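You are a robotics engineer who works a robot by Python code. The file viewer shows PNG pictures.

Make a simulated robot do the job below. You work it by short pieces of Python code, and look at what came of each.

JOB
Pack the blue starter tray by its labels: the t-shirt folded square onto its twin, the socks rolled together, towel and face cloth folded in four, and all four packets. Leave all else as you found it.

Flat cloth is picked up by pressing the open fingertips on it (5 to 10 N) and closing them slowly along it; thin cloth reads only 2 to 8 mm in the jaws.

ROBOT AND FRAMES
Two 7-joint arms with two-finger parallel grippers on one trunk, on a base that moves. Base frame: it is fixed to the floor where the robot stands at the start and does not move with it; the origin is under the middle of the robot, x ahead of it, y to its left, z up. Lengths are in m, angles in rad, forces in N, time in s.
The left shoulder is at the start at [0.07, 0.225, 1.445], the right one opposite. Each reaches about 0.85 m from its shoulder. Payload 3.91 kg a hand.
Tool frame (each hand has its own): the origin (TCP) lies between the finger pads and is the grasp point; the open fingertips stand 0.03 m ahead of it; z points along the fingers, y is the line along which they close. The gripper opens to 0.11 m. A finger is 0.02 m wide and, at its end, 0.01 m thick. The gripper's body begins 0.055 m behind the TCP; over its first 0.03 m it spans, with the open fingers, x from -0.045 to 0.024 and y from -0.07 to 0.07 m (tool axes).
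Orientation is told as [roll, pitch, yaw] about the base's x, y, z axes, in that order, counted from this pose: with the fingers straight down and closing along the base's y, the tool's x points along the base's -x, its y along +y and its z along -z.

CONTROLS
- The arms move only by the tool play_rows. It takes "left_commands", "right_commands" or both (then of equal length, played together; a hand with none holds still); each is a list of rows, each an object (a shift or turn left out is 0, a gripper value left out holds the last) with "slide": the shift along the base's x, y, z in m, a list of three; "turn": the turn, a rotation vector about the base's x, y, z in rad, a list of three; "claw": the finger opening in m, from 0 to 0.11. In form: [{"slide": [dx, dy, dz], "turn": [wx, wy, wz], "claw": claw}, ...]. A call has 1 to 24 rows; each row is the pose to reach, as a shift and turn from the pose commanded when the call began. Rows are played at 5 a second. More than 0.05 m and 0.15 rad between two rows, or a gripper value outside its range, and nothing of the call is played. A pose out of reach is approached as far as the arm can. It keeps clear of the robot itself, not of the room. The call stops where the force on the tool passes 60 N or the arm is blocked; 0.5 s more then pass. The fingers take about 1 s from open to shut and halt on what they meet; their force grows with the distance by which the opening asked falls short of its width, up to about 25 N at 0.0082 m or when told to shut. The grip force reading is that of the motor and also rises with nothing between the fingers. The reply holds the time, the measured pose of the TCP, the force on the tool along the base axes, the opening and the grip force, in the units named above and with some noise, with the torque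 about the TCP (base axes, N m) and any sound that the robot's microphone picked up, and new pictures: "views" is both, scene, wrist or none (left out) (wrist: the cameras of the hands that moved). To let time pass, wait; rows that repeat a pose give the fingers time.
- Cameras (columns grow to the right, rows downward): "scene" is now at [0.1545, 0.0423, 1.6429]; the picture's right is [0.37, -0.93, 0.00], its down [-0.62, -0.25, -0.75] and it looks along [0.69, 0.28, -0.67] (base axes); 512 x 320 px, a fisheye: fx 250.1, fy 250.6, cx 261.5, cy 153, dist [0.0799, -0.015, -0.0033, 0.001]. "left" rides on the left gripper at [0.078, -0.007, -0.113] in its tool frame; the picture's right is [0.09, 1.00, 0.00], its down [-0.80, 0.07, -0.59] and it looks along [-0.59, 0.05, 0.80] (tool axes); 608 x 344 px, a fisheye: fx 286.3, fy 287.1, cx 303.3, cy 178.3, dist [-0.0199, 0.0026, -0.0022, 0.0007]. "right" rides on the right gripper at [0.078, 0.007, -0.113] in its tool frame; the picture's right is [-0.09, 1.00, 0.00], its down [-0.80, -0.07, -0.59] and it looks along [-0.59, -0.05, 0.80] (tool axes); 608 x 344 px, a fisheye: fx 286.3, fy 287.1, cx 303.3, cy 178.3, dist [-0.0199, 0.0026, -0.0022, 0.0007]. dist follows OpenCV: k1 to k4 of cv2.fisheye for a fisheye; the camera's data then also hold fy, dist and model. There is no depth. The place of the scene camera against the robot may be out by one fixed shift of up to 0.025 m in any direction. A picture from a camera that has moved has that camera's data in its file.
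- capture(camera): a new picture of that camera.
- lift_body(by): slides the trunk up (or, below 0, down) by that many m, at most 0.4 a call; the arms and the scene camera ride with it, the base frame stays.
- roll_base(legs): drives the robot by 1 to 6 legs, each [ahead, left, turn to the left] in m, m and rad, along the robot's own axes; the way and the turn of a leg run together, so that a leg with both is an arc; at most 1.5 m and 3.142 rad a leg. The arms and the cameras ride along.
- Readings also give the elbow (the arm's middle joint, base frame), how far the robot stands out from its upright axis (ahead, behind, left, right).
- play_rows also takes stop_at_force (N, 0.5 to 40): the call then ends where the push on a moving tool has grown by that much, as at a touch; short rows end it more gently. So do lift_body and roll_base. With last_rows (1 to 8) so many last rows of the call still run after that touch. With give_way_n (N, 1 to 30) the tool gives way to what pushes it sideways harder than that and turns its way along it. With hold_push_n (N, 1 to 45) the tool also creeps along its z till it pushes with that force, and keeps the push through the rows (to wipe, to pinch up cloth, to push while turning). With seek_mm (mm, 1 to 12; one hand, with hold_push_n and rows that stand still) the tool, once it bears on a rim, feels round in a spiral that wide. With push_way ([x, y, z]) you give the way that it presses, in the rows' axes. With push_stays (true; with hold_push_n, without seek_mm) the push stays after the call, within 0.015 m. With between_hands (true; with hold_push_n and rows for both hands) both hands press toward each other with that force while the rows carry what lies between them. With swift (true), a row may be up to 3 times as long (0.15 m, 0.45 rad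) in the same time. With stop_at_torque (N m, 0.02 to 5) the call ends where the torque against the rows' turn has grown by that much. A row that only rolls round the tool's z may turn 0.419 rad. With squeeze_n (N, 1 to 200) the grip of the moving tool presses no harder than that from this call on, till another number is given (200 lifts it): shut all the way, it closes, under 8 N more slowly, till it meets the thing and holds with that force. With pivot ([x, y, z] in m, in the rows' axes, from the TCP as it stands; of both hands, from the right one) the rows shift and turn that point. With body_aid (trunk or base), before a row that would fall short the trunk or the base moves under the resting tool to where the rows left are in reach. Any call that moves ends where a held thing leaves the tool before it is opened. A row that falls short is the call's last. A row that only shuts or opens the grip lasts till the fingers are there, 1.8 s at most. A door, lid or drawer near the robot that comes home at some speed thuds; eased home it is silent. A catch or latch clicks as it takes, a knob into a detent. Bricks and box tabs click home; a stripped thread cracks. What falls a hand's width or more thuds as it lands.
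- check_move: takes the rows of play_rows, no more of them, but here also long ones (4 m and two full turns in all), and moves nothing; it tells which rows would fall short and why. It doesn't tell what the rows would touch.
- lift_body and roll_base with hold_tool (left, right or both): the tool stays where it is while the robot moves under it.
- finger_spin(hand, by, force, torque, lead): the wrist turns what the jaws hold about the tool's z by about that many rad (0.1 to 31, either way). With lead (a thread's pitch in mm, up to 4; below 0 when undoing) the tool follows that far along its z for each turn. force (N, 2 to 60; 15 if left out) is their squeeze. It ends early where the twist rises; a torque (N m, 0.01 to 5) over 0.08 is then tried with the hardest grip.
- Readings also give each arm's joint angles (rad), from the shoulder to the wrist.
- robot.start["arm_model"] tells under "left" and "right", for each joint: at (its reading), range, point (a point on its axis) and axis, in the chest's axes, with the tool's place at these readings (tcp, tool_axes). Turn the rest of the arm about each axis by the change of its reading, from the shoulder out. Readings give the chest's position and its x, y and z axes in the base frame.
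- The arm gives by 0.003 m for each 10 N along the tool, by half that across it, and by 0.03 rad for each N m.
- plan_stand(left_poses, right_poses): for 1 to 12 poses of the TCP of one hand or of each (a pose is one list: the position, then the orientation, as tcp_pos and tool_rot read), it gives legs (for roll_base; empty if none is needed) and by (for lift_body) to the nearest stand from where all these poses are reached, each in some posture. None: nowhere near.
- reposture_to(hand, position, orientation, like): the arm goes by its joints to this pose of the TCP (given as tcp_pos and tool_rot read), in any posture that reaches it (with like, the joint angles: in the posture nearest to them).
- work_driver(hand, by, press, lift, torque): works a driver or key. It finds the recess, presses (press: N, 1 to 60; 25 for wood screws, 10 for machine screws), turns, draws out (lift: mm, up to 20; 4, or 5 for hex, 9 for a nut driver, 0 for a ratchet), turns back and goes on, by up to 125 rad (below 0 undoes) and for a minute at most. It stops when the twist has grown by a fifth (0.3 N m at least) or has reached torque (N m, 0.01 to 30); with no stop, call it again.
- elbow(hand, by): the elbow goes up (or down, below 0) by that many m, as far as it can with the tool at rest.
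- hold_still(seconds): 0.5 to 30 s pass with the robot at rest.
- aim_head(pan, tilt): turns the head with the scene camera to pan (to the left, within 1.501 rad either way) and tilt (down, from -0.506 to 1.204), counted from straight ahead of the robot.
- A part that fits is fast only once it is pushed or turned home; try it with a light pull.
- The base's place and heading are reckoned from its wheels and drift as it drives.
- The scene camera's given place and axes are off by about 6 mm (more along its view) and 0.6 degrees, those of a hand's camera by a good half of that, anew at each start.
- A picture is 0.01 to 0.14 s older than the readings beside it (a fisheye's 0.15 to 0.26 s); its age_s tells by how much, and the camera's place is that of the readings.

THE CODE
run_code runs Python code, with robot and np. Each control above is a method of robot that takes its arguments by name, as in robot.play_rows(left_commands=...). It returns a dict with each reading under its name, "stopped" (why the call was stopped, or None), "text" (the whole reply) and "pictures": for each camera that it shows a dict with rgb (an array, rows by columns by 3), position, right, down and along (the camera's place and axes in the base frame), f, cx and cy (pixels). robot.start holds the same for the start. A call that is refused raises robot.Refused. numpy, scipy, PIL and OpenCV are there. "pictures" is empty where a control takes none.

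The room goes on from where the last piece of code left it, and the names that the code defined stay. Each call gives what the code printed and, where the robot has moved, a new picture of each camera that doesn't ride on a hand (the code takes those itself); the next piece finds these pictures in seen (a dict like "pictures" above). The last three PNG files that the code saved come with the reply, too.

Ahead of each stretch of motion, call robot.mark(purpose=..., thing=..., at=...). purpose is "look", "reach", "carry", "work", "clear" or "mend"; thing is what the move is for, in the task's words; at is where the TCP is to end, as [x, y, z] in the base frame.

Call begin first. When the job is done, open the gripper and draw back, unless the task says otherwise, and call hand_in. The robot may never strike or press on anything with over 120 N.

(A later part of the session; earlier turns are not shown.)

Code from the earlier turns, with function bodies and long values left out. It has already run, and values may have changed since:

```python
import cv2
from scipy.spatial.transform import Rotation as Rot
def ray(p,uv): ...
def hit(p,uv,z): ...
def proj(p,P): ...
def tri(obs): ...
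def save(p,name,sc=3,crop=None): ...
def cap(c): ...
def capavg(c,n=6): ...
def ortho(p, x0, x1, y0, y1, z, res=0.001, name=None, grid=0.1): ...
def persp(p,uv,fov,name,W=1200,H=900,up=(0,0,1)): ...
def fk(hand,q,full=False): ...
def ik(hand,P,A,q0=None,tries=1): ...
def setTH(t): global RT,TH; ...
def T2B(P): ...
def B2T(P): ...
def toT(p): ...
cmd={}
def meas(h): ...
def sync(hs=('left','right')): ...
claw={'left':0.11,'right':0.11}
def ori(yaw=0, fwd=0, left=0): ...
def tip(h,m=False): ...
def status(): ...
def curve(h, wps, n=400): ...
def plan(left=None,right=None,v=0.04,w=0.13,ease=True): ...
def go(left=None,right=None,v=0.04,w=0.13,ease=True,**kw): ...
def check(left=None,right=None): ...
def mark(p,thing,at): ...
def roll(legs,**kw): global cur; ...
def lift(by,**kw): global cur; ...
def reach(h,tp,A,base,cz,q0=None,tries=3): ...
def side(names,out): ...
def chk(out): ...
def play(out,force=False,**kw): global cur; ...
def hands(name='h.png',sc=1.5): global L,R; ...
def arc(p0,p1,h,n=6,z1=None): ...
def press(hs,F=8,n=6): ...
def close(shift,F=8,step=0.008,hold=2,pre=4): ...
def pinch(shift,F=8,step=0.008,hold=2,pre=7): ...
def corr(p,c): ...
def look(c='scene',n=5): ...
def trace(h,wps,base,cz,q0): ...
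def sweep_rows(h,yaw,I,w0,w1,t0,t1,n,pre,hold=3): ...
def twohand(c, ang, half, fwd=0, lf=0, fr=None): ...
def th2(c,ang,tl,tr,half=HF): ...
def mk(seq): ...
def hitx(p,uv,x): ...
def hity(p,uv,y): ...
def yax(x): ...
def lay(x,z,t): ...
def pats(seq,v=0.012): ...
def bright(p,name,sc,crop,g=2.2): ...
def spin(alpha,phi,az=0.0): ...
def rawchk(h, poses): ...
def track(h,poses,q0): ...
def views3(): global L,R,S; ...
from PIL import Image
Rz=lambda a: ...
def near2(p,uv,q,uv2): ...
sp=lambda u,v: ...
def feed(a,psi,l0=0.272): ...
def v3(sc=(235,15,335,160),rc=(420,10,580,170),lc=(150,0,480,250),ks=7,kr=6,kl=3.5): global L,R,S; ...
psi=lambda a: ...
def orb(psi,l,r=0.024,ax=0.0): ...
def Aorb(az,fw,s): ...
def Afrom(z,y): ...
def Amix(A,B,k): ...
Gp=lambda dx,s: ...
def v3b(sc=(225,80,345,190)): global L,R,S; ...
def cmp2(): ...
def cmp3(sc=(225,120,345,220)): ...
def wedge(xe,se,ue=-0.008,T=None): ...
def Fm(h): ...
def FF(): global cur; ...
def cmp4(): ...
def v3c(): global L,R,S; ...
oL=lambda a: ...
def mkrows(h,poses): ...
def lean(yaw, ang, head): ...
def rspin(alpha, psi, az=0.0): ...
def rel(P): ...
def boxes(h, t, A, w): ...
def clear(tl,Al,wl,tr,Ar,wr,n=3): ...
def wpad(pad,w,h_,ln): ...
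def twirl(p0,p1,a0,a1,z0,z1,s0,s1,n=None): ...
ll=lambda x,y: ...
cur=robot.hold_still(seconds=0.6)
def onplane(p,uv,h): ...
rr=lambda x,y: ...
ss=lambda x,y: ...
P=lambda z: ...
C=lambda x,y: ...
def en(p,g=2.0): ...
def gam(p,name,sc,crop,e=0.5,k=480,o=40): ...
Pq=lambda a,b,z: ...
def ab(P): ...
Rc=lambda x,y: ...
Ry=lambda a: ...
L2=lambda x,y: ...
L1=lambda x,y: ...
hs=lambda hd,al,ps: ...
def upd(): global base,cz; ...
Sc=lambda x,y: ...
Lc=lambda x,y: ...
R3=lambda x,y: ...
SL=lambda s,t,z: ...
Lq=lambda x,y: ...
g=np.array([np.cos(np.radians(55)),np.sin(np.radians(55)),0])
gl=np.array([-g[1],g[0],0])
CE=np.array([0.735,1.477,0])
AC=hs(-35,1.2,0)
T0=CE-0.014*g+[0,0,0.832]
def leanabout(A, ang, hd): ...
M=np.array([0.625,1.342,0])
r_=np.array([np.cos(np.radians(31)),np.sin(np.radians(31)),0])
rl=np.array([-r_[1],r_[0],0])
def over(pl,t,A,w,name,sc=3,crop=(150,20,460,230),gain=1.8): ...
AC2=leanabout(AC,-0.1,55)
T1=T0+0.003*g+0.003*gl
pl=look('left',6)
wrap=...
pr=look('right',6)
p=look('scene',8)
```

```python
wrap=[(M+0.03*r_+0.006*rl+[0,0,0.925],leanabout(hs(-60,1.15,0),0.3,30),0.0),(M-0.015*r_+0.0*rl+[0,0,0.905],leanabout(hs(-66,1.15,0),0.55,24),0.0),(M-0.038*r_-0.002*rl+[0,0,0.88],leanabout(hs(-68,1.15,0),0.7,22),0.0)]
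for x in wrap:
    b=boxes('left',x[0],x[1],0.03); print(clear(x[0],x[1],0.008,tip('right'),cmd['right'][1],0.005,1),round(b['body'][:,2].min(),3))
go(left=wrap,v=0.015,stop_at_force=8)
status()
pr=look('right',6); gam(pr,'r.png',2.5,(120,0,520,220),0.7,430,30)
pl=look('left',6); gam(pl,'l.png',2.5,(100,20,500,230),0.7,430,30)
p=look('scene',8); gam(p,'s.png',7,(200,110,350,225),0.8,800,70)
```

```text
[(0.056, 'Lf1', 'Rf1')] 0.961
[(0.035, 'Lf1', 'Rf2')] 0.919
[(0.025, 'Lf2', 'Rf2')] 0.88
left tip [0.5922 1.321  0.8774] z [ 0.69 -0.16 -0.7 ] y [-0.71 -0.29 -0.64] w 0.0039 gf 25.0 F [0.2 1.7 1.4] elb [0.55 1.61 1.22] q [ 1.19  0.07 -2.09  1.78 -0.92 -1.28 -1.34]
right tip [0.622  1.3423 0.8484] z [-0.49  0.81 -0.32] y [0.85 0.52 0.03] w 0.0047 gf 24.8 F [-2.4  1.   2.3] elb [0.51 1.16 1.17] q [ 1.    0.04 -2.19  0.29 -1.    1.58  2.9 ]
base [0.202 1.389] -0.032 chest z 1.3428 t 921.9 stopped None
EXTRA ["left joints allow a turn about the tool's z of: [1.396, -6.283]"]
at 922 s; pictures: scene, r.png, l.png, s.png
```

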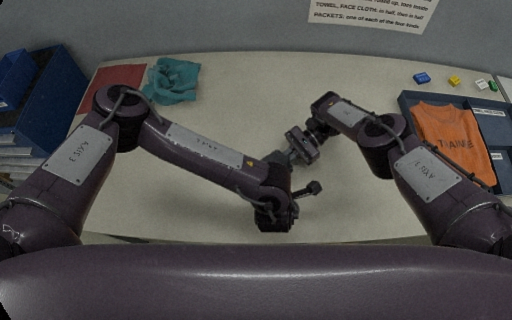

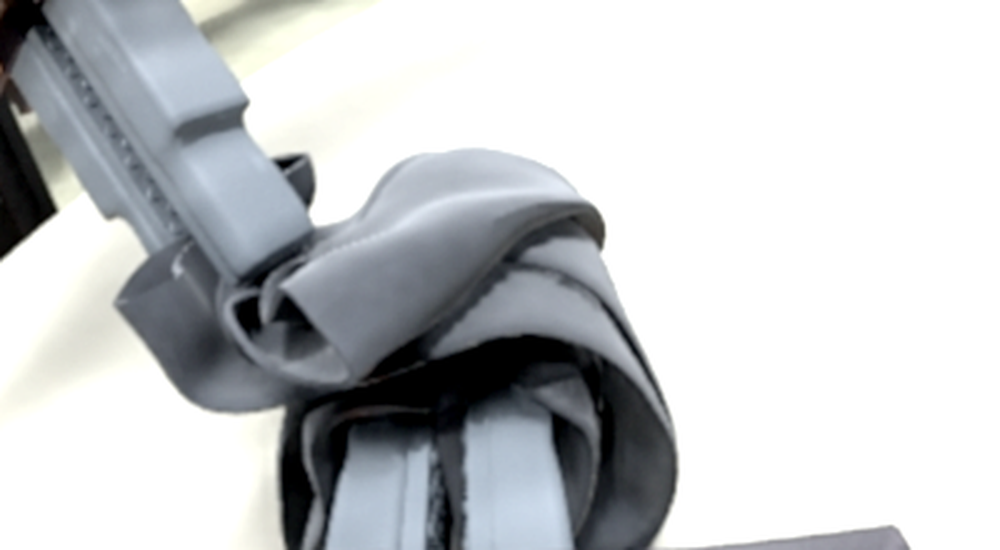

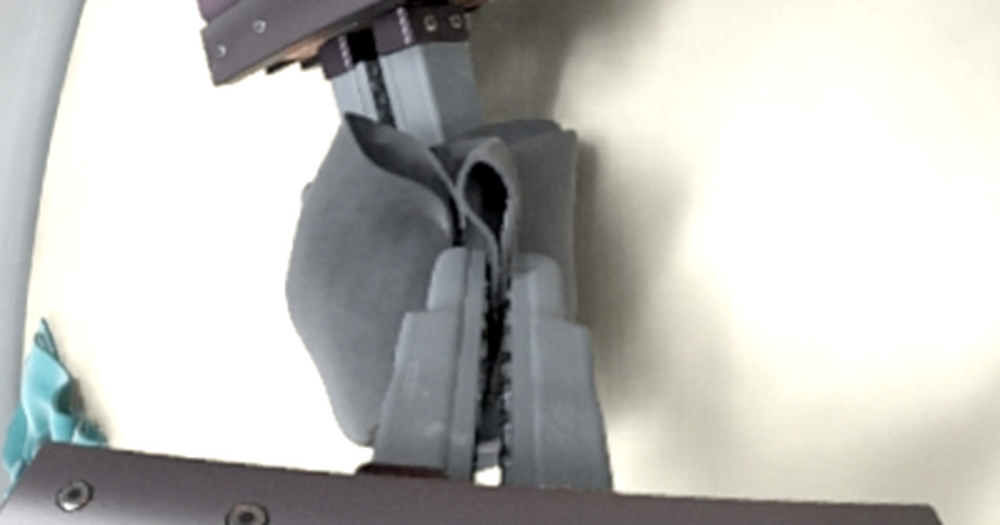

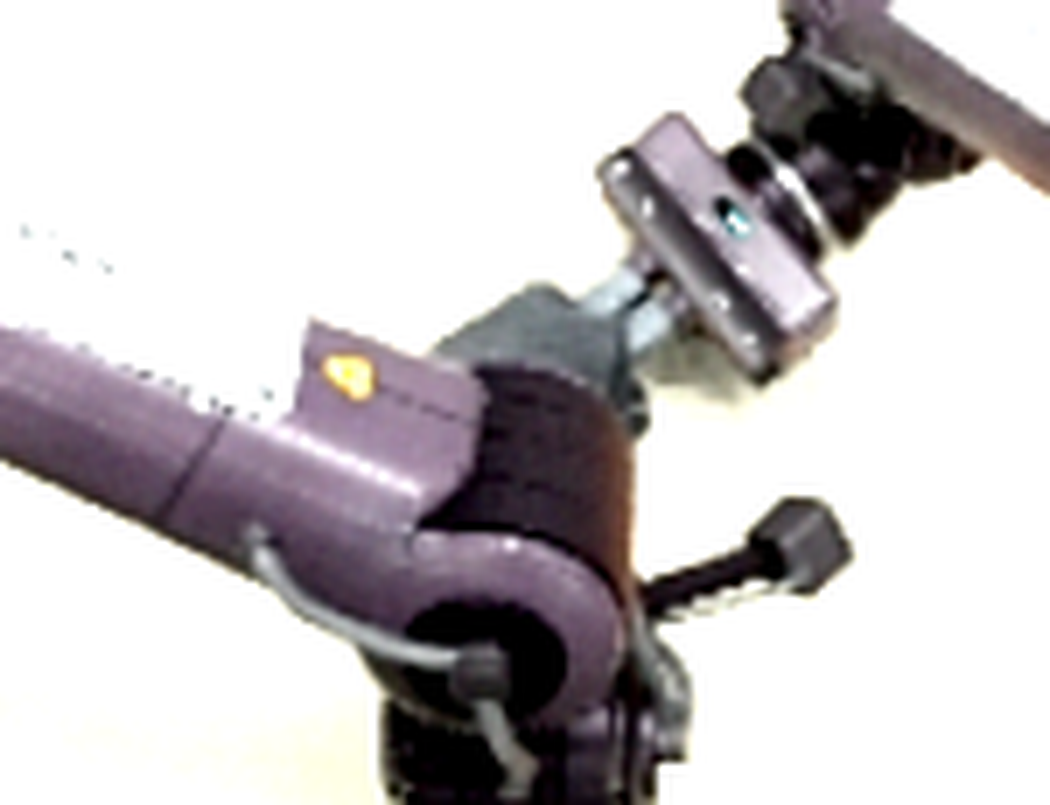

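```python
AW=leanabout(hs(-68,1.15,0),0.75,22)
go(left=[(M-0.052*r_-0.002*rl+[0,0,0.868],AW,0.0)],v=0.008,stop_at_force=6)
status()
pr=look('right',6); gam(pr,'r0.png',2.5,(120,0,520,220),0.7,430,30)
t=tip('left'); z=cmd['left'][1][:,2]
go(left=[(t,None,0.0125),(t-0.004*z,None,0.024),(t-0.035*z,None,0.026)],v=0.012,squeeze_n=25)
pr=look('right',6); gam(pr,'r.png',2.5,(120,0,520,220),0.7,430,30)
pl=look('left',6); gam(pl,'l.png',2.5,(100,20,500,230),0.7,430,30)
```

```text
left tip [0.5802 1.3135 0.8661] z [ 0.73 -0.15 -0.67] y [-0.68 -0.27 -0.68] w 0.0039 gf 24.4 F [-1.6  2.7  1.3] elb [0.54 1.59 1.2 ] q [ 1.12  0.02 -2.11  1.72 -0.94 -1.36 -1.34]
right tip [0.6218 1.3421 0.8484] z [-0.49  0.81 -0.32] y [0.85 0.53 0.03] w 0.0047 gf 24.5 F [-3.   0.5  2. ] elb [0.51 1.16 1.17] q [ 1.    0.04 -2.19  0.29 -1.    1.58  2.9 ]
base [0.202 1.389] -0.032 chest z 1.3428 t 923.2 stopped None
EXTRA ["left joints allow a turn about the tool's z of: [1.396, -6.283]"]
at 927 s; pictures: scene, r0.png, r.png, l.png
```

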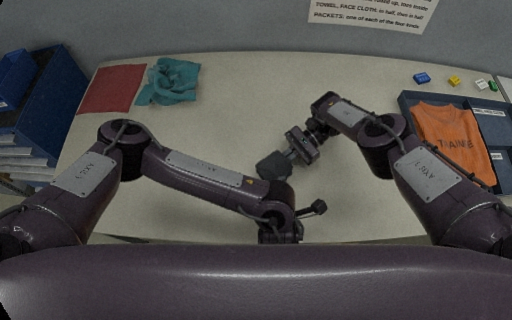

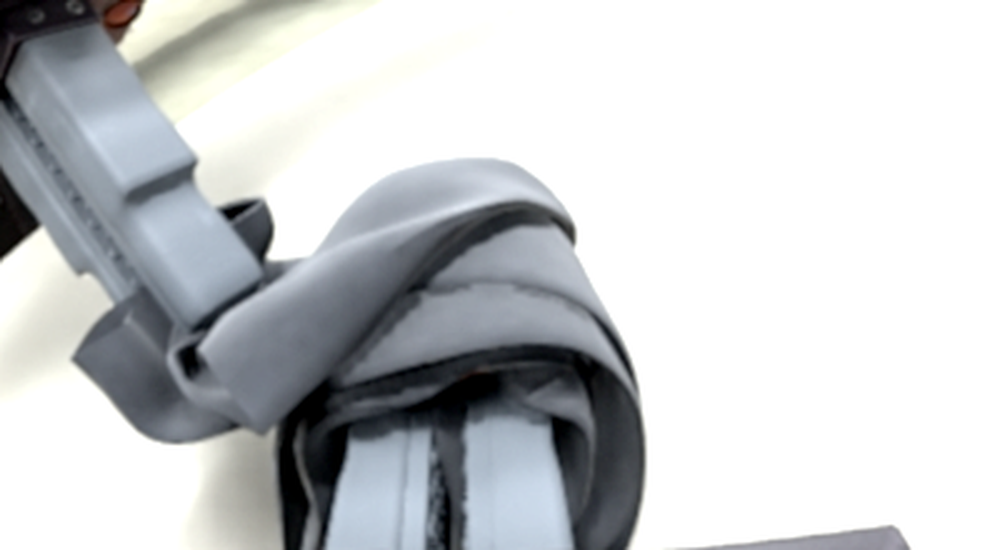

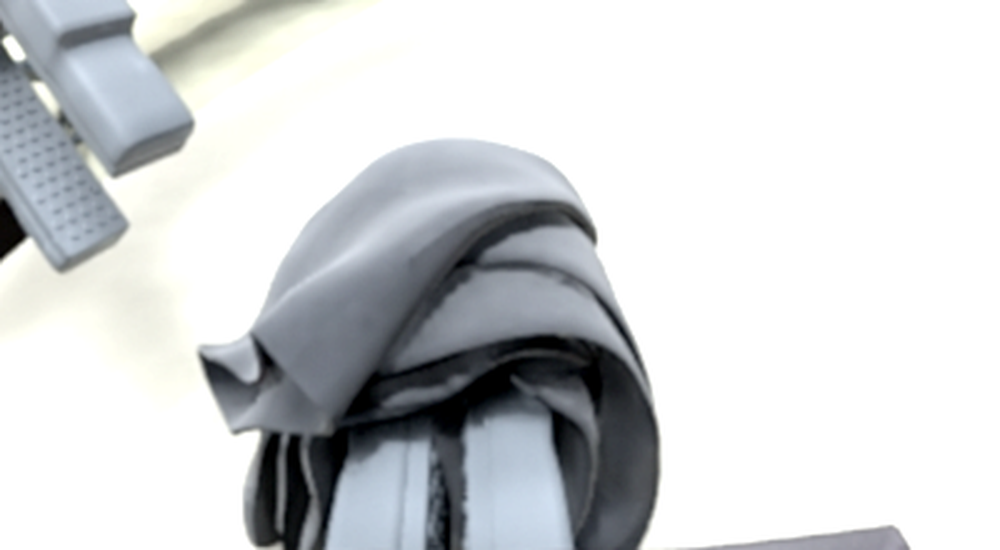

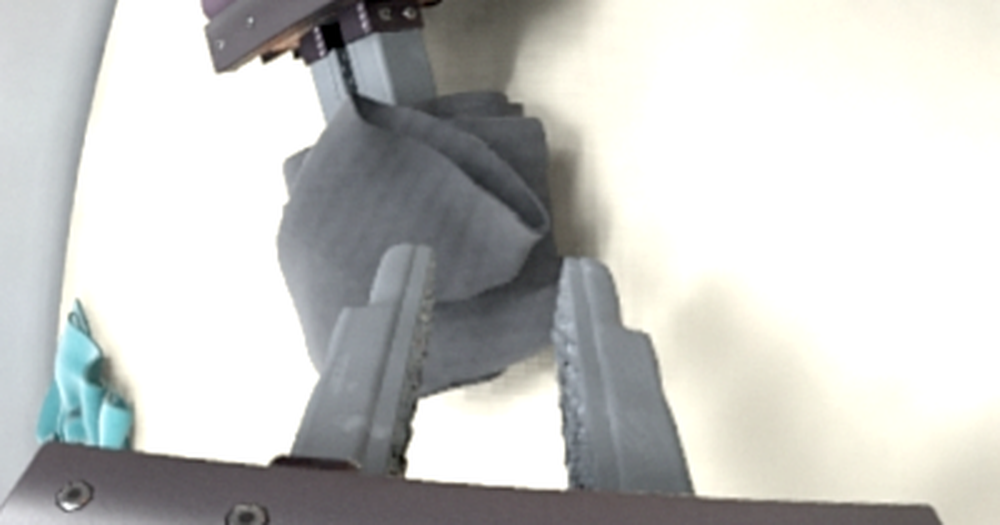

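```python
ur=np.array([np.cos(np.radians(121)),np.sin(np.radians(121)),0])
PIN=tip('right')*[1,1,0]+0.02*ur
APN=hs(-59,1.3,0)
print(np.round(PIN,3),clear(PIN+[0,0,0.838],APN,0.0125,tip('right'),cmd['right'][1],0.0125,3))
mark('mend','socks',PIN+[0,0,0.84])
go(left=[(PIN-0.035*r_+[0,0,0.915],leanabout(APN,0.35,28),0.018),(PIN+[0,0,0.90],APN,0.0125),(PIN+[0,0,0.88],APN,0.0125)],v=0.025)
go(left=[(PIN+[0,0,0.832],APN,0.0125)],v=0.008,stop_at_force=7)
status()
pr=look('right',6); gam(pr,'r.png',2.5,(120,0,520,220),0.7,430,30)
pl=look('left',6); gam(pl,'l.png',2.5,(100,20,500,230),0.7,430,30)
```

```text
[0.612 1.361 0.   ] [(0.012, 'Lf1', 'Rf2'), (0.012, 'Lf2', 'Rf1'), (0.017, 'Lf1', 'Rf1')]
Traceback (most recent call last):
  File "code302", line 6, in <module>
    go(left=[(PIN-0.035*r_+[0,0,0.915],leanabout(APN,0.35,28),0.018),(PIN+[0,0,0.90],APN,0.0125),(PIN+[0,0,0.88],APN,0.0125)],v=0.025)
    ~~^^^^^^^^^^^^^^^^^^^^^^^^^^^^^^^^^^^^^^^^^^^^^^^^^^^^^^^^^^^^^^^^^^^^^^^^^^^^^^^^^^^^^^^^^^^^^^^^^^^^^^^^^^^^^^^^^^^^^^^^^^^^^^^^
  File "code11", line 76, in go
    def go(left=None,right=None,v=0.04,w=0.13,ease=True,**kw): return play(plan(left,right,v,w,ease),**kw)
                                                                      ~~~~^^^^^^^^^^^^^^^^^^^^^^^^^^^^^^^^
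  File "code15", line 14, in play
    if 'every row is in reach' not in t: raise RuntimeError(t)
                                         ^^^^^^^^^^^^^^^^^^^^^
RuntimeError: left hand would fall short: row 8 (row 8: the arm would meet the robot's body; short by 0.006 m and 0.035 rad; another posture of the arm reaches the last pose; with body_aid the robot looks for a place from which the rows are in reach)
at 927 s; pictures: scene
```

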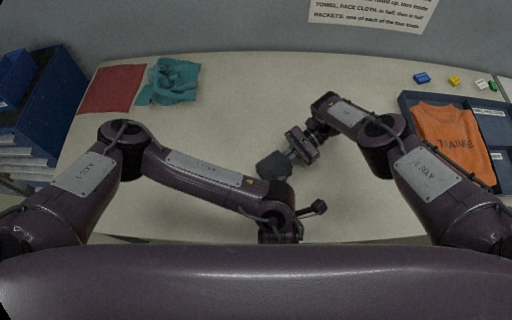

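```python
APN=hs(-62,1.05,0); PIN=tip('right')*[1,1,0]+0.017*ur
print(clear(PIN+[0,0,0.84],APN,0.0125,tip('right'),cmd['right'][1],0.0125,3))
pa=[(PIN-0.035*r_+0.005*ur+[0,0,0.915],leanabout(APN,0.35,28),0.018),(PIN+0.005*ur+[0,0,0.90],APN,0.0125),(PIN+0.003*ur+[0,0,0.88],APN,0.0125)]
print(chk(plan(pa+[(PIN+[0,0,0.835],APN,0.0125)],v=0.025)))
go(left=pa,v=0.025)
go(left=[(PIN+[0,0,0.832],APN,0.0125)],v=0.008,stop_at_force=7)
status()
pr=look('right',6); gam(pr,'r.png',2.5,(120,0,520,220),0.7,430,30)
pl=look('left',6); gam(pl,'l.png',2.5,(100,20,500,230),0.7,430,30)
```

```text
[(0.009, 'Lf2', 'Rf1'), (0.01, 'Lf1', 'Rf2'), (0.015, 'Lf2', 'Rf2')]
every row is in reach
STOPPED stopped in row 4 (left hand): the force on the tool changed by as much as was asked; the commanded pose now lies on the row's line, as far along as the tool got
left tip [0.6113 1.3607 0.8642] z [ 0.23 -0.44 -0.87] y [-0.88 -0.47 -0.  ] w 0.0129 gf 0.1 F [-0.1  2.9  2.4] elb [0.54 1.74 1.27] q [ 1.36  0.52 -2.13  1.85 -0.41 -0.42 -1.56]
right tip [0.6224 1.3424 0.8474] z [-0.49  0.81 -0.32] y [0.85 0.53 0.03] w 0.0047 gf 25.2 F [-1.2 -0.2  0.6] elb [0.51 1.16 1.17] q [ 1.    0.04 -2.19  0.29 -1.01  1.58  2.89]
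base [0.202 1.389] -0.032 chest z 1.3427 t 930.8 stopped stopped in row 4 (left hand): the force on the tool changed by as much as was asked; the commanded pose now lies on the row's line, as far along as the tool got
EXTRA ["left joints allow a turn about the tool's z of: [1.745, -6.283]", "stopped in row 4 (left hand): the force on the tool changed by as much as was asked; the commanded pose now lies on the row's line, as far along as the tool got"]
at 931 s; pictures: scene, r.png, l.png
```

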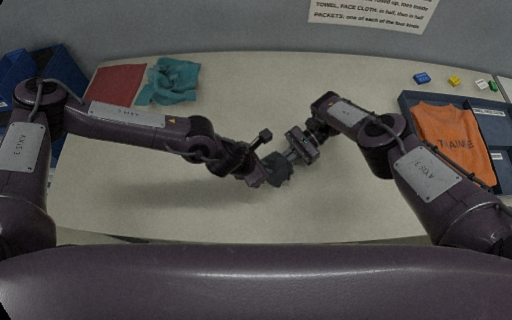

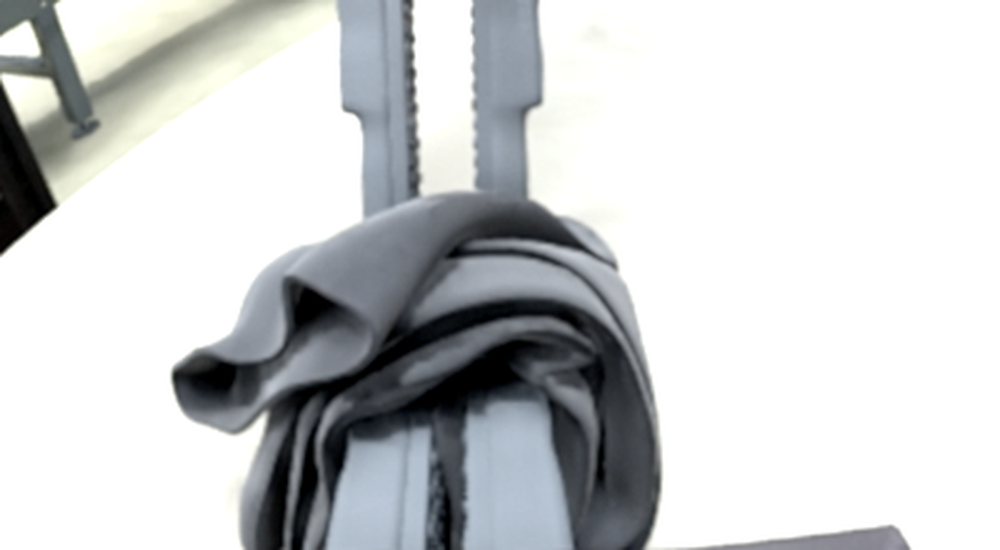

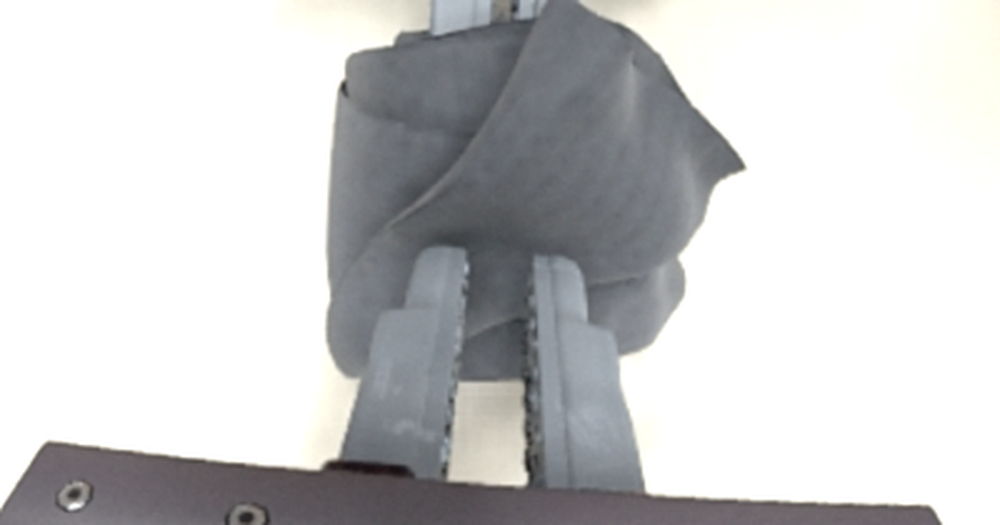

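```python
out={'left':[(cmd['left'][0],cmd['left'][1],0.0125)]*10}
play(out,force=True,hold_push_n=12,push_way=[0,0,-1],push_stays=True)
status()
pr=look('right',6); gam(pr,'r.png',2.5,(120,0,520,220),0.7,430,30)
pl=look('left',6); gam(pl,'l.png',2.5,(100,0,500,230),0.7,430,30)
```

```text
left tip [0.6116 1.3603 0.8555] z [ 0.24 -0.44 -0.87] y [-0.88 -0.47 -0.  ] w 0.0129 gf 0.0 F [-3.3  3.3 11.7] elb [0.54 1.74 1.27] q [ 1.34  0.51 -2.14  1.83 -0.38 -0.42 -1.58]
right tip [0.6226 1.3419 0.8457] z [-0.49  0.81 -0.33] y [0.85 0.53 0.03] w 0.0047 gf 24.8 F [ 0.2 -2.  -7.6] elb [0.51 1.16 1.17] q [ 1.    0.04 -2.19  0.29 -1.01  1.57  2.89]
base [0.202 1.389] -0.032 chest z 1.3427 t 933.5 stopped None
EXTRA ["left joints allow a turn about the tool's z of: [1.745, -6.283]"]
at 934 s; pictures: scene, r.png, l.png
```

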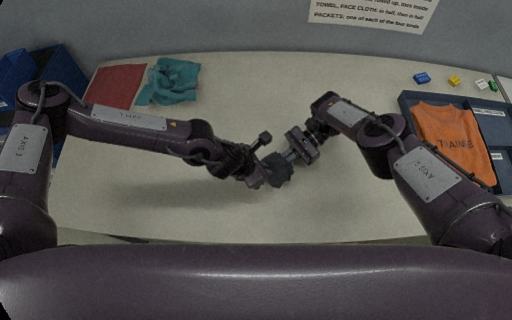

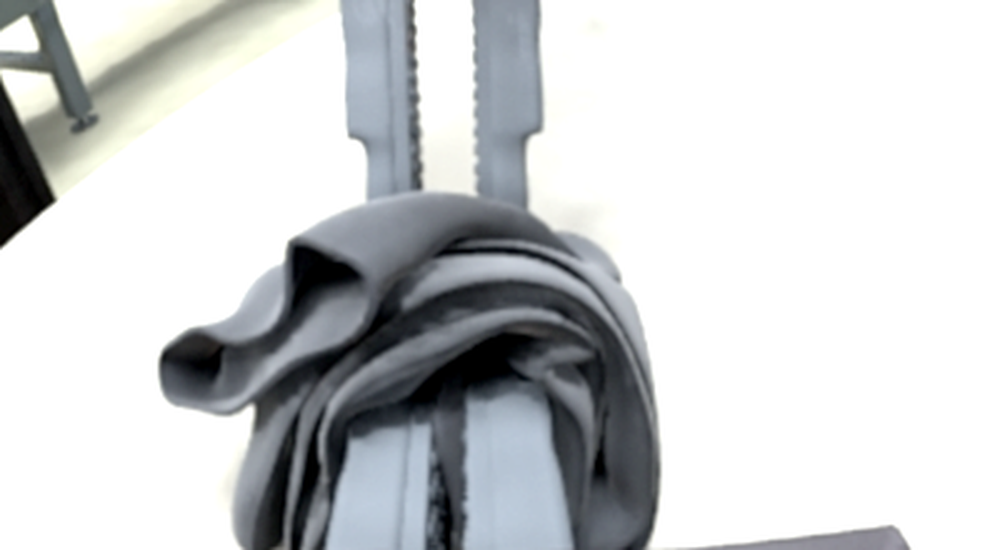

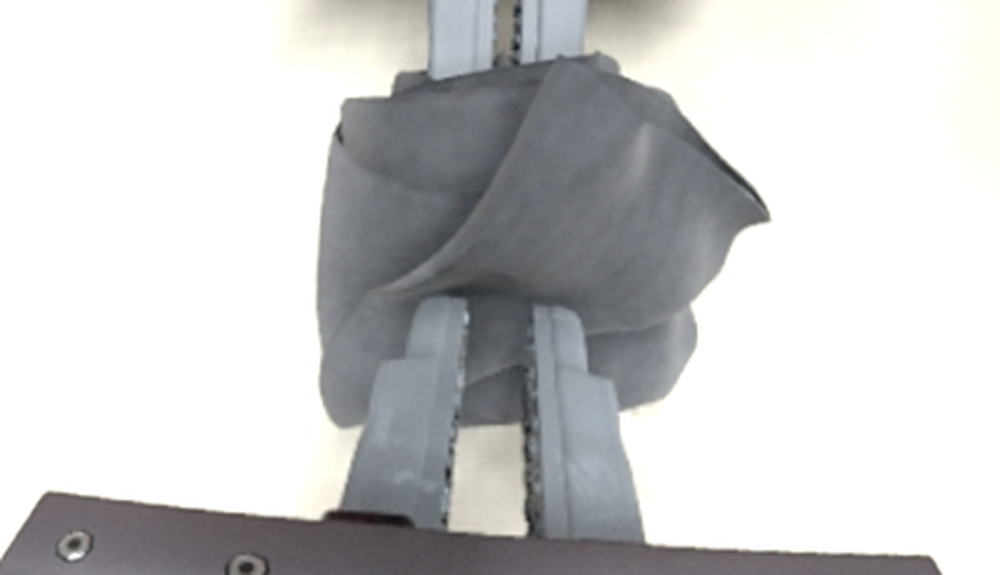

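```python
tr=tip('right'); AS_=hs(121,0.42,6.2)
mark('mend','socks',tr-0.085*ur+[0,0,0.02])
go(right=[(tr*[1,1,0]-0.002*ur+[0,0,0.836],AS_,0.0)],v=0.008)
status()
zr=AS_[:,2]; t=tip('right')
go(right=[(t,None,0.0125),(t-0.012*ur+[0,0,0.001],None,0.0125),(t-0.03*ur+[0,0,0.004],None,0.0125)],v=0.008,squeeze_n=25)
status()
pr=look('right',6); gam(pr,'r.png',2.5,(120,0,520,220),0.7,430,30)
pl=look('left',6); gam(pl,'l.png',2.5,(100,0,500,230),0.7,430,30)
```

```text
left tip [0.6111 1.3607 0.8477] z [ 0.24 -0.44 -0.87] y [-0.88 -0.47 -0.  ] w 0.0129 gf 0.0 F [-2.4  2.3  7. ] elb [0.54 1.73 1.26] q [ 1.32  0.5  -2.14  1.8  -0.37 -0.42 -1.59]
right tip [0.6232 1.3418 0.8365] z [-0.47  0.78 -0.41] y [0.84 0.55 0.07] w 0.0047 gf 25.3 F [-3.3  1.   7.2] elb [0.51 1.16 1.17] q [ 1.01  0.03 -2.15  0.28 -1.11  1.46  2.77]
base [0.202 1.389] -0.032 chest z 1.3428 t 934.9 stopped None
EXTRA ["right joints allow a turn about the tool's z of: [0.175, -6.283]"]
left tip [0.6108 1.3606 0.8372] z [ 0.23 -0.44 -0.87] y [-0.88 -0.47 -0.  ] w 0.0129 gf 0.0 F [-0.6  0.6  2.5] elb [0.54 1.73 1.26] q [ 1.3   0.48 -2.15  1.78 -0.35 -0.42 -1.6 ]
right tip [0.6392 1.3147 0.838 ] z [-0.47  0.78 -0.41] y [0.84 0.54 0.07] w 0.0109 gf 0.4 F [-2.4  1.8  2. ] elb [0.51 1.15 1.18] q [ 1.02  0.06 -2.22  0.28 -0.96  1.54  2.88]
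base [0.202 1.389] -0.032 chest z 1.3427 t 939.0 stopped None
EXTRA ["right joints allow a turn about the tool's z of: [0.0, -6.283]"]
at 939 s; pictures: scene, r.png, l.png
```

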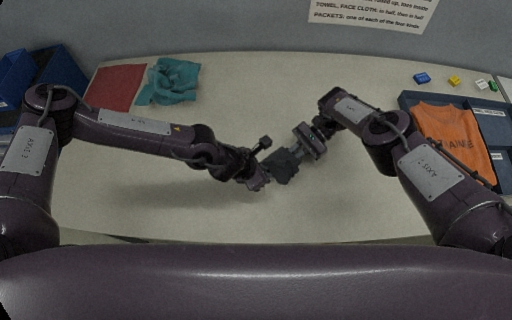

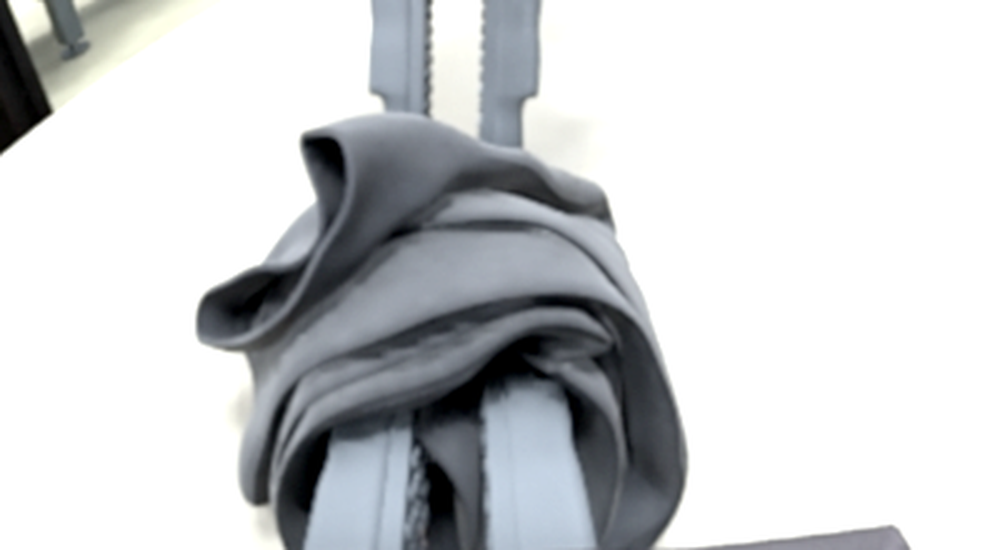

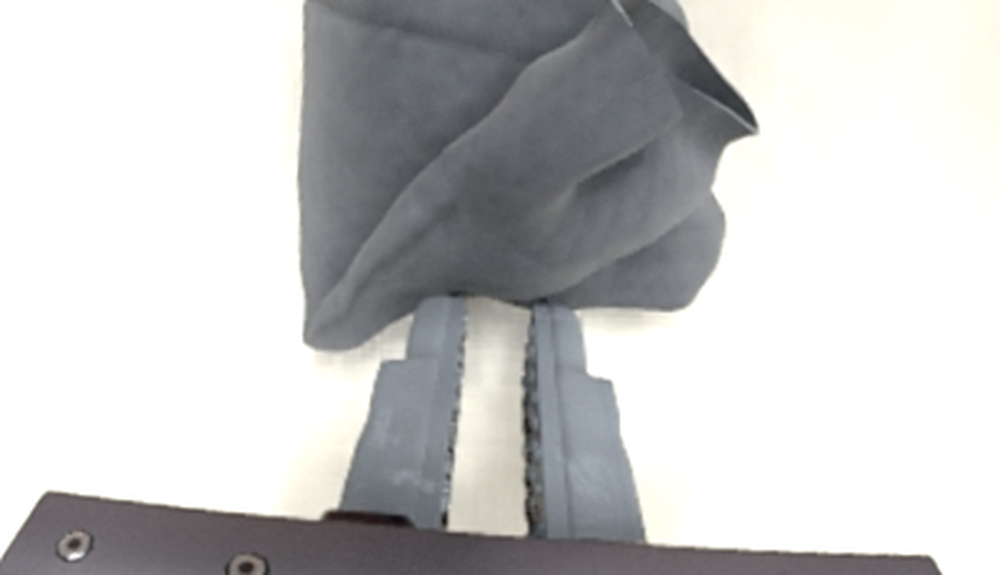

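```python
tr=tip('right'); AS_=hs(121,0.33,6.2); TR=tr*[1,1,0]+[0,0,0.847]
CL=TR*[1,1,0]+0.010*ur-0.003*r_
APN=hs(-60,1.05,0)
print(np.round(CL,3),clear(CL+[0,0,0.828],APN,0.012,TR,AS_,0.011,3))
mark('mend','socks',CL+[0,0,0.828])
tl=tip('left')
go(left=[(tl+0.012*ur+[0,0,0.03],APN,0.04),(CL+0.035*ur+[0,0,0.885],APN,0.105)],right=[(tr,None,0.011),(TR,AS_,0.011)],v=0.02)
status()
pl=look('left',8); over(pl,CL+[0,0,0.828],APN,0.105,'l.png',3,(110,0,500,230))
pr=look('right',6); gam(pr,'r.png',2.5,(120,0,520,220),0.7,430,30)
```

```text
[0.631 1.323 0.   ] [(0.006, 'Lf1', 'Rf2'), (0.006, 'Lf2', 'Rf1'), (0.01, 'Lf2', 'Rf2')]
left tip [0.6115 1.3527 0.8667] z [ 0.24 -0.43 -0.87] y [-0.87 -0.5   0.  ] w 0.1057 gf 0.1 F [0.5 2.6 0.3] elb [0.54 1.73 1.27] q [ 1.34  0.5  -2.1   1.85 -0.44 -0.45 -1.52]
right tip [0.6383 1.3149 0.8418] z [-0.49  0.8  -0.36] y [0.84 0.54 0.07] w 0.0109 gf 0.4 F [-1.9  0.6  1.5] elb [0.51 1.16 1.17] q [ 1.    0.05 -2.27  0.23 -0.86  1.64  2.97]
base [0.202 1.389] -0.032 chest z 1.3419 t 941.6 stopped None
EXTRA ["left joints allow a turn about the tool's z of: [1.745, -6.283]", "right joints allow a turn about the tool's z of: [0.0, -6.283]"]
Traceback (most recent call last):
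  File "code306", line 7, in <module>
    go(left=[(tl+0.012*ur+[0,0,0.03],APN,0.04),(CL+0.035*ur+[0,0,0.885],APN,0.105)],right=[(tr,None,0.011),(TR,AS_,0.011)],v=0.02)
    ~~^^^^^^^^^^^^^^^^^^^^^^^^^^^^^^^^^^^^^^^^^^^^^^^^^^^^^^^^^^^^^^^^^^^^^^^^^^^^^^^^^^^^^^^^^^^^^^^^^^^^^^^^^^^^^^^^^^^^^^^^^^^^
  File "code11", line 76, in go
    def go(left=None,right=None,v=0.04,w=0.13,ease=True,**kw): return play(plan(left,right,v,w,ease),**kw)
                                                                      ~~~~^^^^^^^^^^^^^^^^^^^^^^^^^^^^^^^^
  File "code15", line 27, in play
    sync(out.keys()); status(); raise RuntimeError('SHORT %s %.3f'%(h,e))
                                ^^^^^^^^^^^^^^^^^^^^^^^^^^^^^^^^^^^^^^^^^
RuntimeError: SHORT left 0.018
at 942 s; pictures: scene
```

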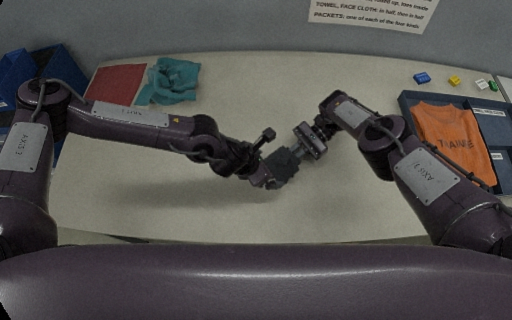

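```python
TR=tip('right'); CL=TR*[1,1,0]+0.010*ur-0.003*r_
pl=look('left',8); over(pl,CL+[0,0,0.828],APN,0.105,'l.png',3,(110,0,500,230))
pr=look('right',6); gam(pr,'r.png',2.5,(120,0,520,220),0.7,430,30)
```

```text
at 942 s; pictures: l.png, r.png
```

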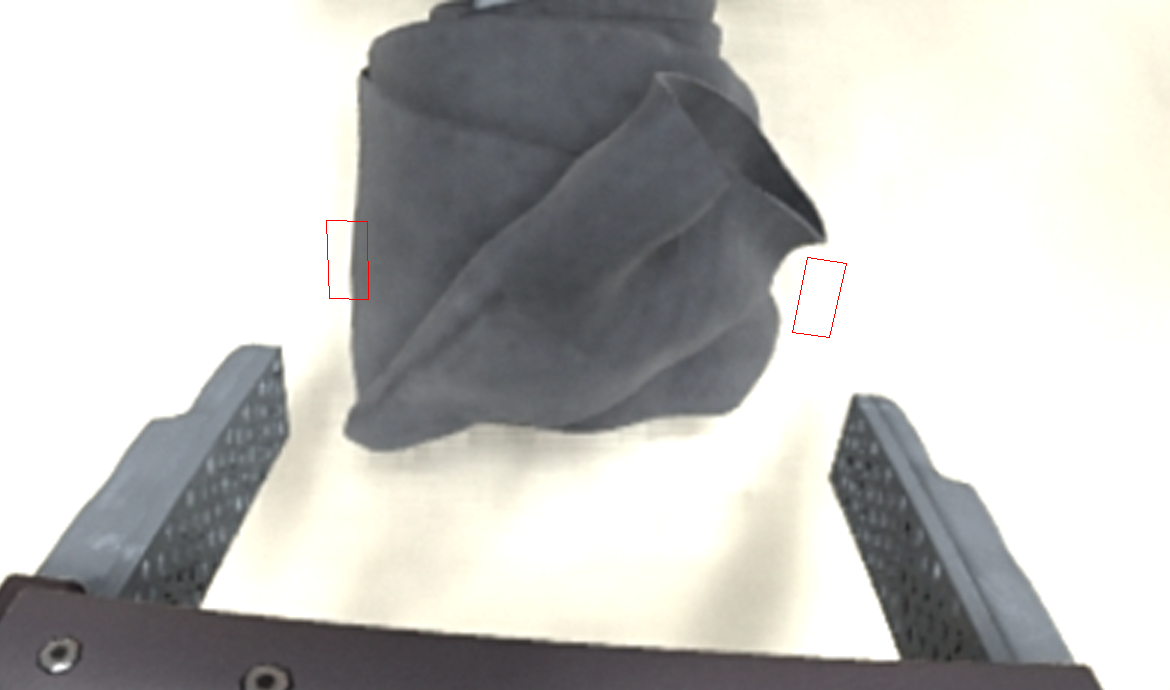

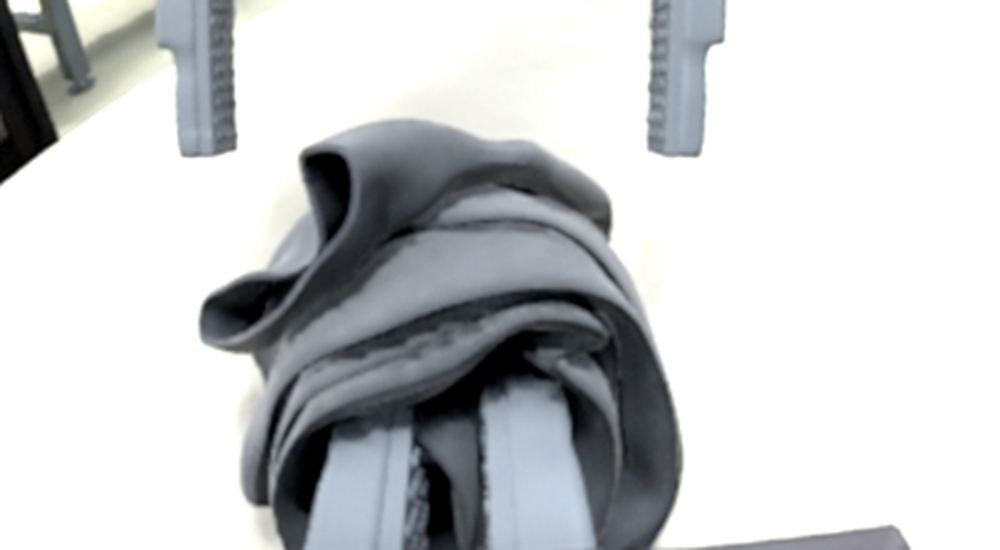

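```python
status()
TR=tip('right'); CL=TR*[1,1,0]+0.009*ur+0.002*r_
AS_=hs(120,0.33,6.1); TR2=TR*[1,1,0]+[0,0,0.856]
print(clear(CL+[0,0,0.832],APN,0.012,TR2,AS_,0.011,3))
mark('mend','socks',CL+[0,0,0.832])
go(left=[(CL+0.02*ur+[0,0,0.848],APN,0.106),(CL+[0,0,0.829],APN,0.106)],right=[(TR+[0,0,0.003],None,0.011),(TR+[0,0,0.006],AS_,0.011)],v=0.015)
go(left=[(CL+[0,0,0.829],APN,0.085),(CL+[0,0,0.831],APN,0.06),(CL+0.002*ur+[0,0,0.834],APN,0.04)],right=[(TR+[0,0,0.008],AS_,0.011),(TR2,AS_,0.011),(TR2+[0,0,0.004],AS_,0.011)],v=0.015,squeeze_n=20)
status()
pl=look('left',6); gam(pl,'l.png',2.5,(100,0,500,230),0.7,430,30)
pr=look('right',6); gam(pr,'r.png',2.5,(120,0,520,220),0.7,430,30)
```

```text
left tip [0.6115 1.3527 0.8667] z [ 0.24 -0.43 -0.87] y [-0.87 -0.5   0.  ] w 0.1057 gf 0.1 F [0.5 2.6 0.3] elb [0.54 1.73 1.27] q [ 1.34  0.5  -2.1   1.85 -0.44 -0.45 -1.52]
right tip [0.6383 1.3149 0.8418] z [-0.49  0.8  -0.36] y [0.84 0.54 0.07] w 0.0109 gf 0.4 F [-1.9  0.6  1.5] elb [0.51 1.16 1.17] q [ 1.    0.05 -2.27  0.23 -0.86  1.64  2.97]
base [0.202 1.389] -0.032 chest z 1.3419 t 941.6 stopped None
EXTRA ["left joints allow a turn about the tool's z of: [1.745, -6.283]", "right joints allow a turn about the tool's z of: [0.0, -6.283]"]
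[(0.007, 'Lf1', 'Rf2'), (0.008, 'Lf2', 'Rf1'), (0.013, 'Lf1', 'Rf1')]
left tip [0.6344 1.3255 0.8337] z [ 0.25 -0.43 -0.87] y [-0.86 -0.5  -0.  ] w 0.0421 gf 0.7 F [-3.   1.7 -0.5] elb [0.55 1.7  1.25] q [ 1.27  0.37 -2.09  1.65 -0.4  -0.41 -1.54]
right tip [0.6386 1.3146 0.8607] z [-0.47  0.82 -0.32] y [0.82 0.54 0.18] w 0.0105 gf 0.1 F [-1.3  1.6  1.2] elb [0.52 1.13 1.19] q [ 1.06  0.14 -2.17  0.4  -0.94  1.56  2.81]
base [0.202 1.389] -0.032 chest z 1.3426 t 945.1 stopped None
EXTRA ["left joints allow a turn about the tool's z of: [1.745, -6.109]", "right joints allow a turn about the tool's z of: [0.175, -6.283]"]
at 946 s; pictures: scene, l.png, r.png
```

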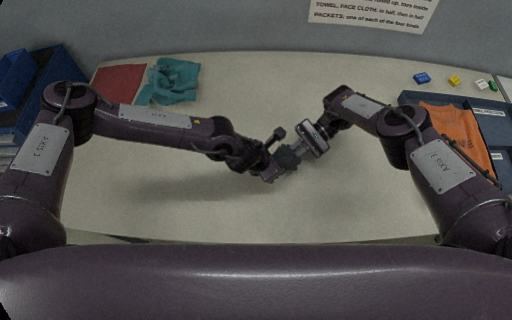

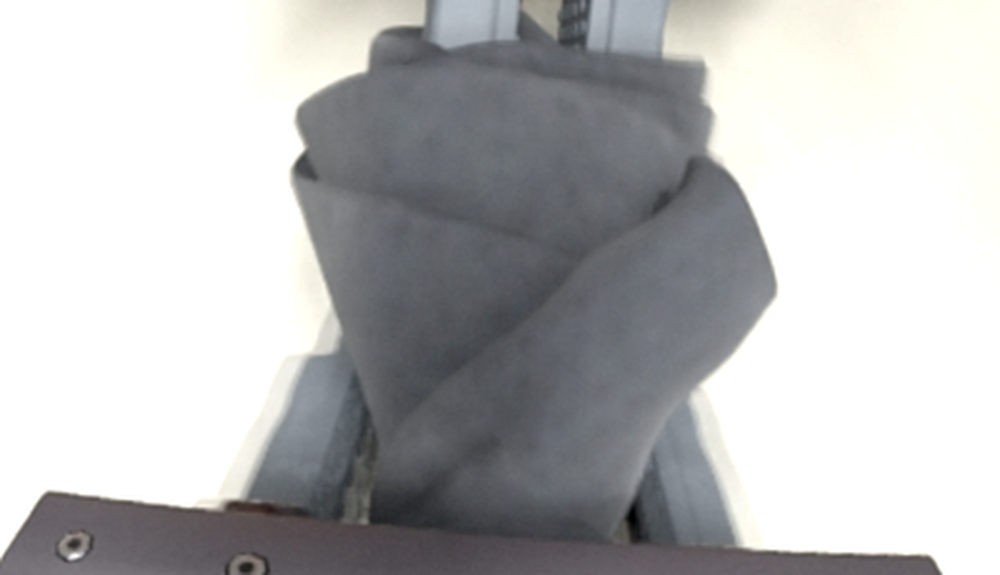

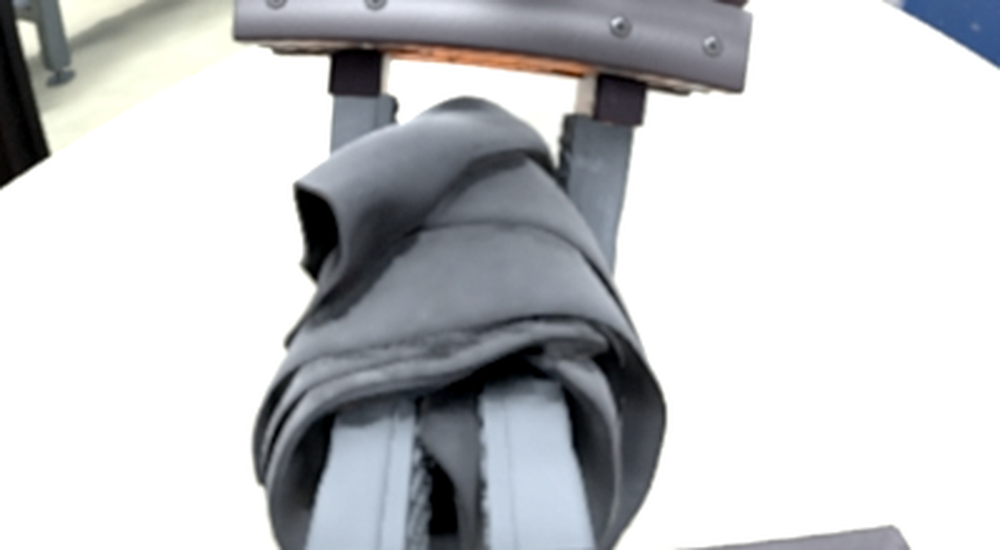

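```python
status()
print(cmd, claw)
import inspect
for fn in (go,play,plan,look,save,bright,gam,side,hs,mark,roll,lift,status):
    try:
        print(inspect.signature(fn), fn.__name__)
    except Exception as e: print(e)
p=look('scene',3); L=look('left',3); R=look('right',3)
save(p,'a.png'); save(L,'b.png'); save(R,'c.png')
```

```text
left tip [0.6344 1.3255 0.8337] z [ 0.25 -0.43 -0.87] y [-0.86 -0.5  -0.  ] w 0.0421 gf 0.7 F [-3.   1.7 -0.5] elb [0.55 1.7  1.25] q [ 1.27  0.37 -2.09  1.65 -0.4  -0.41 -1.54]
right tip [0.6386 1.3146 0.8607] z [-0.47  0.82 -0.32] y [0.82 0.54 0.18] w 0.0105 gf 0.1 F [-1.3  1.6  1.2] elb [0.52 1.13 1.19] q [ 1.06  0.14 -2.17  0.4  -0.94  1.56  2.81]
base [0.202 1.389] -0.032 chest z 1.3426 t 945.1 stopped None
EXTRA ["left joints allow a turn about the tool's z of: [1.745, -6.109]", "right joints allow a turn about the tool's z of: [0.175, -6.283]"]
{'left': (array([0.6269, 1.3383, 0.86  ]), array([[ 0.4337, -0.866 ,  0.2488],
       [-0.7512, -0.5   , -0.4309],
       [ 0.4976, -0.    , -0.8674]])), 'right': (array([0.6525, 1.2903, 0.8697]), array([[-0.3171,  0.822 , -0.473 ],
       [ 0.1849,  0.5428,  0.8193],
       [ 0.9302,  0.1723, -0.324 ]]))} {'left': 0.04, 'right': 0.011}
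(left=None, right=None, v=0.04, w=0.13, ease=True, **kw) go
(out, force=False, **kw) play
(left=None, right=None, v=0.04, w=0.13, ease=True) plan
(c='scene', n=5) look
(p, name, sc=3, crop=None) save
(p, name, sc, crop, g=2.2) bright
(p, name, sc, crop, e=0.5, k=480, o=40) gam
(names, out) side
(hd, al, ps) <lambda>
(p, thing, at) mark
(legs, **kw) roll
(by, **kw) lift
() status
at 948 s; pictures: a.png, b.png, c.png
```

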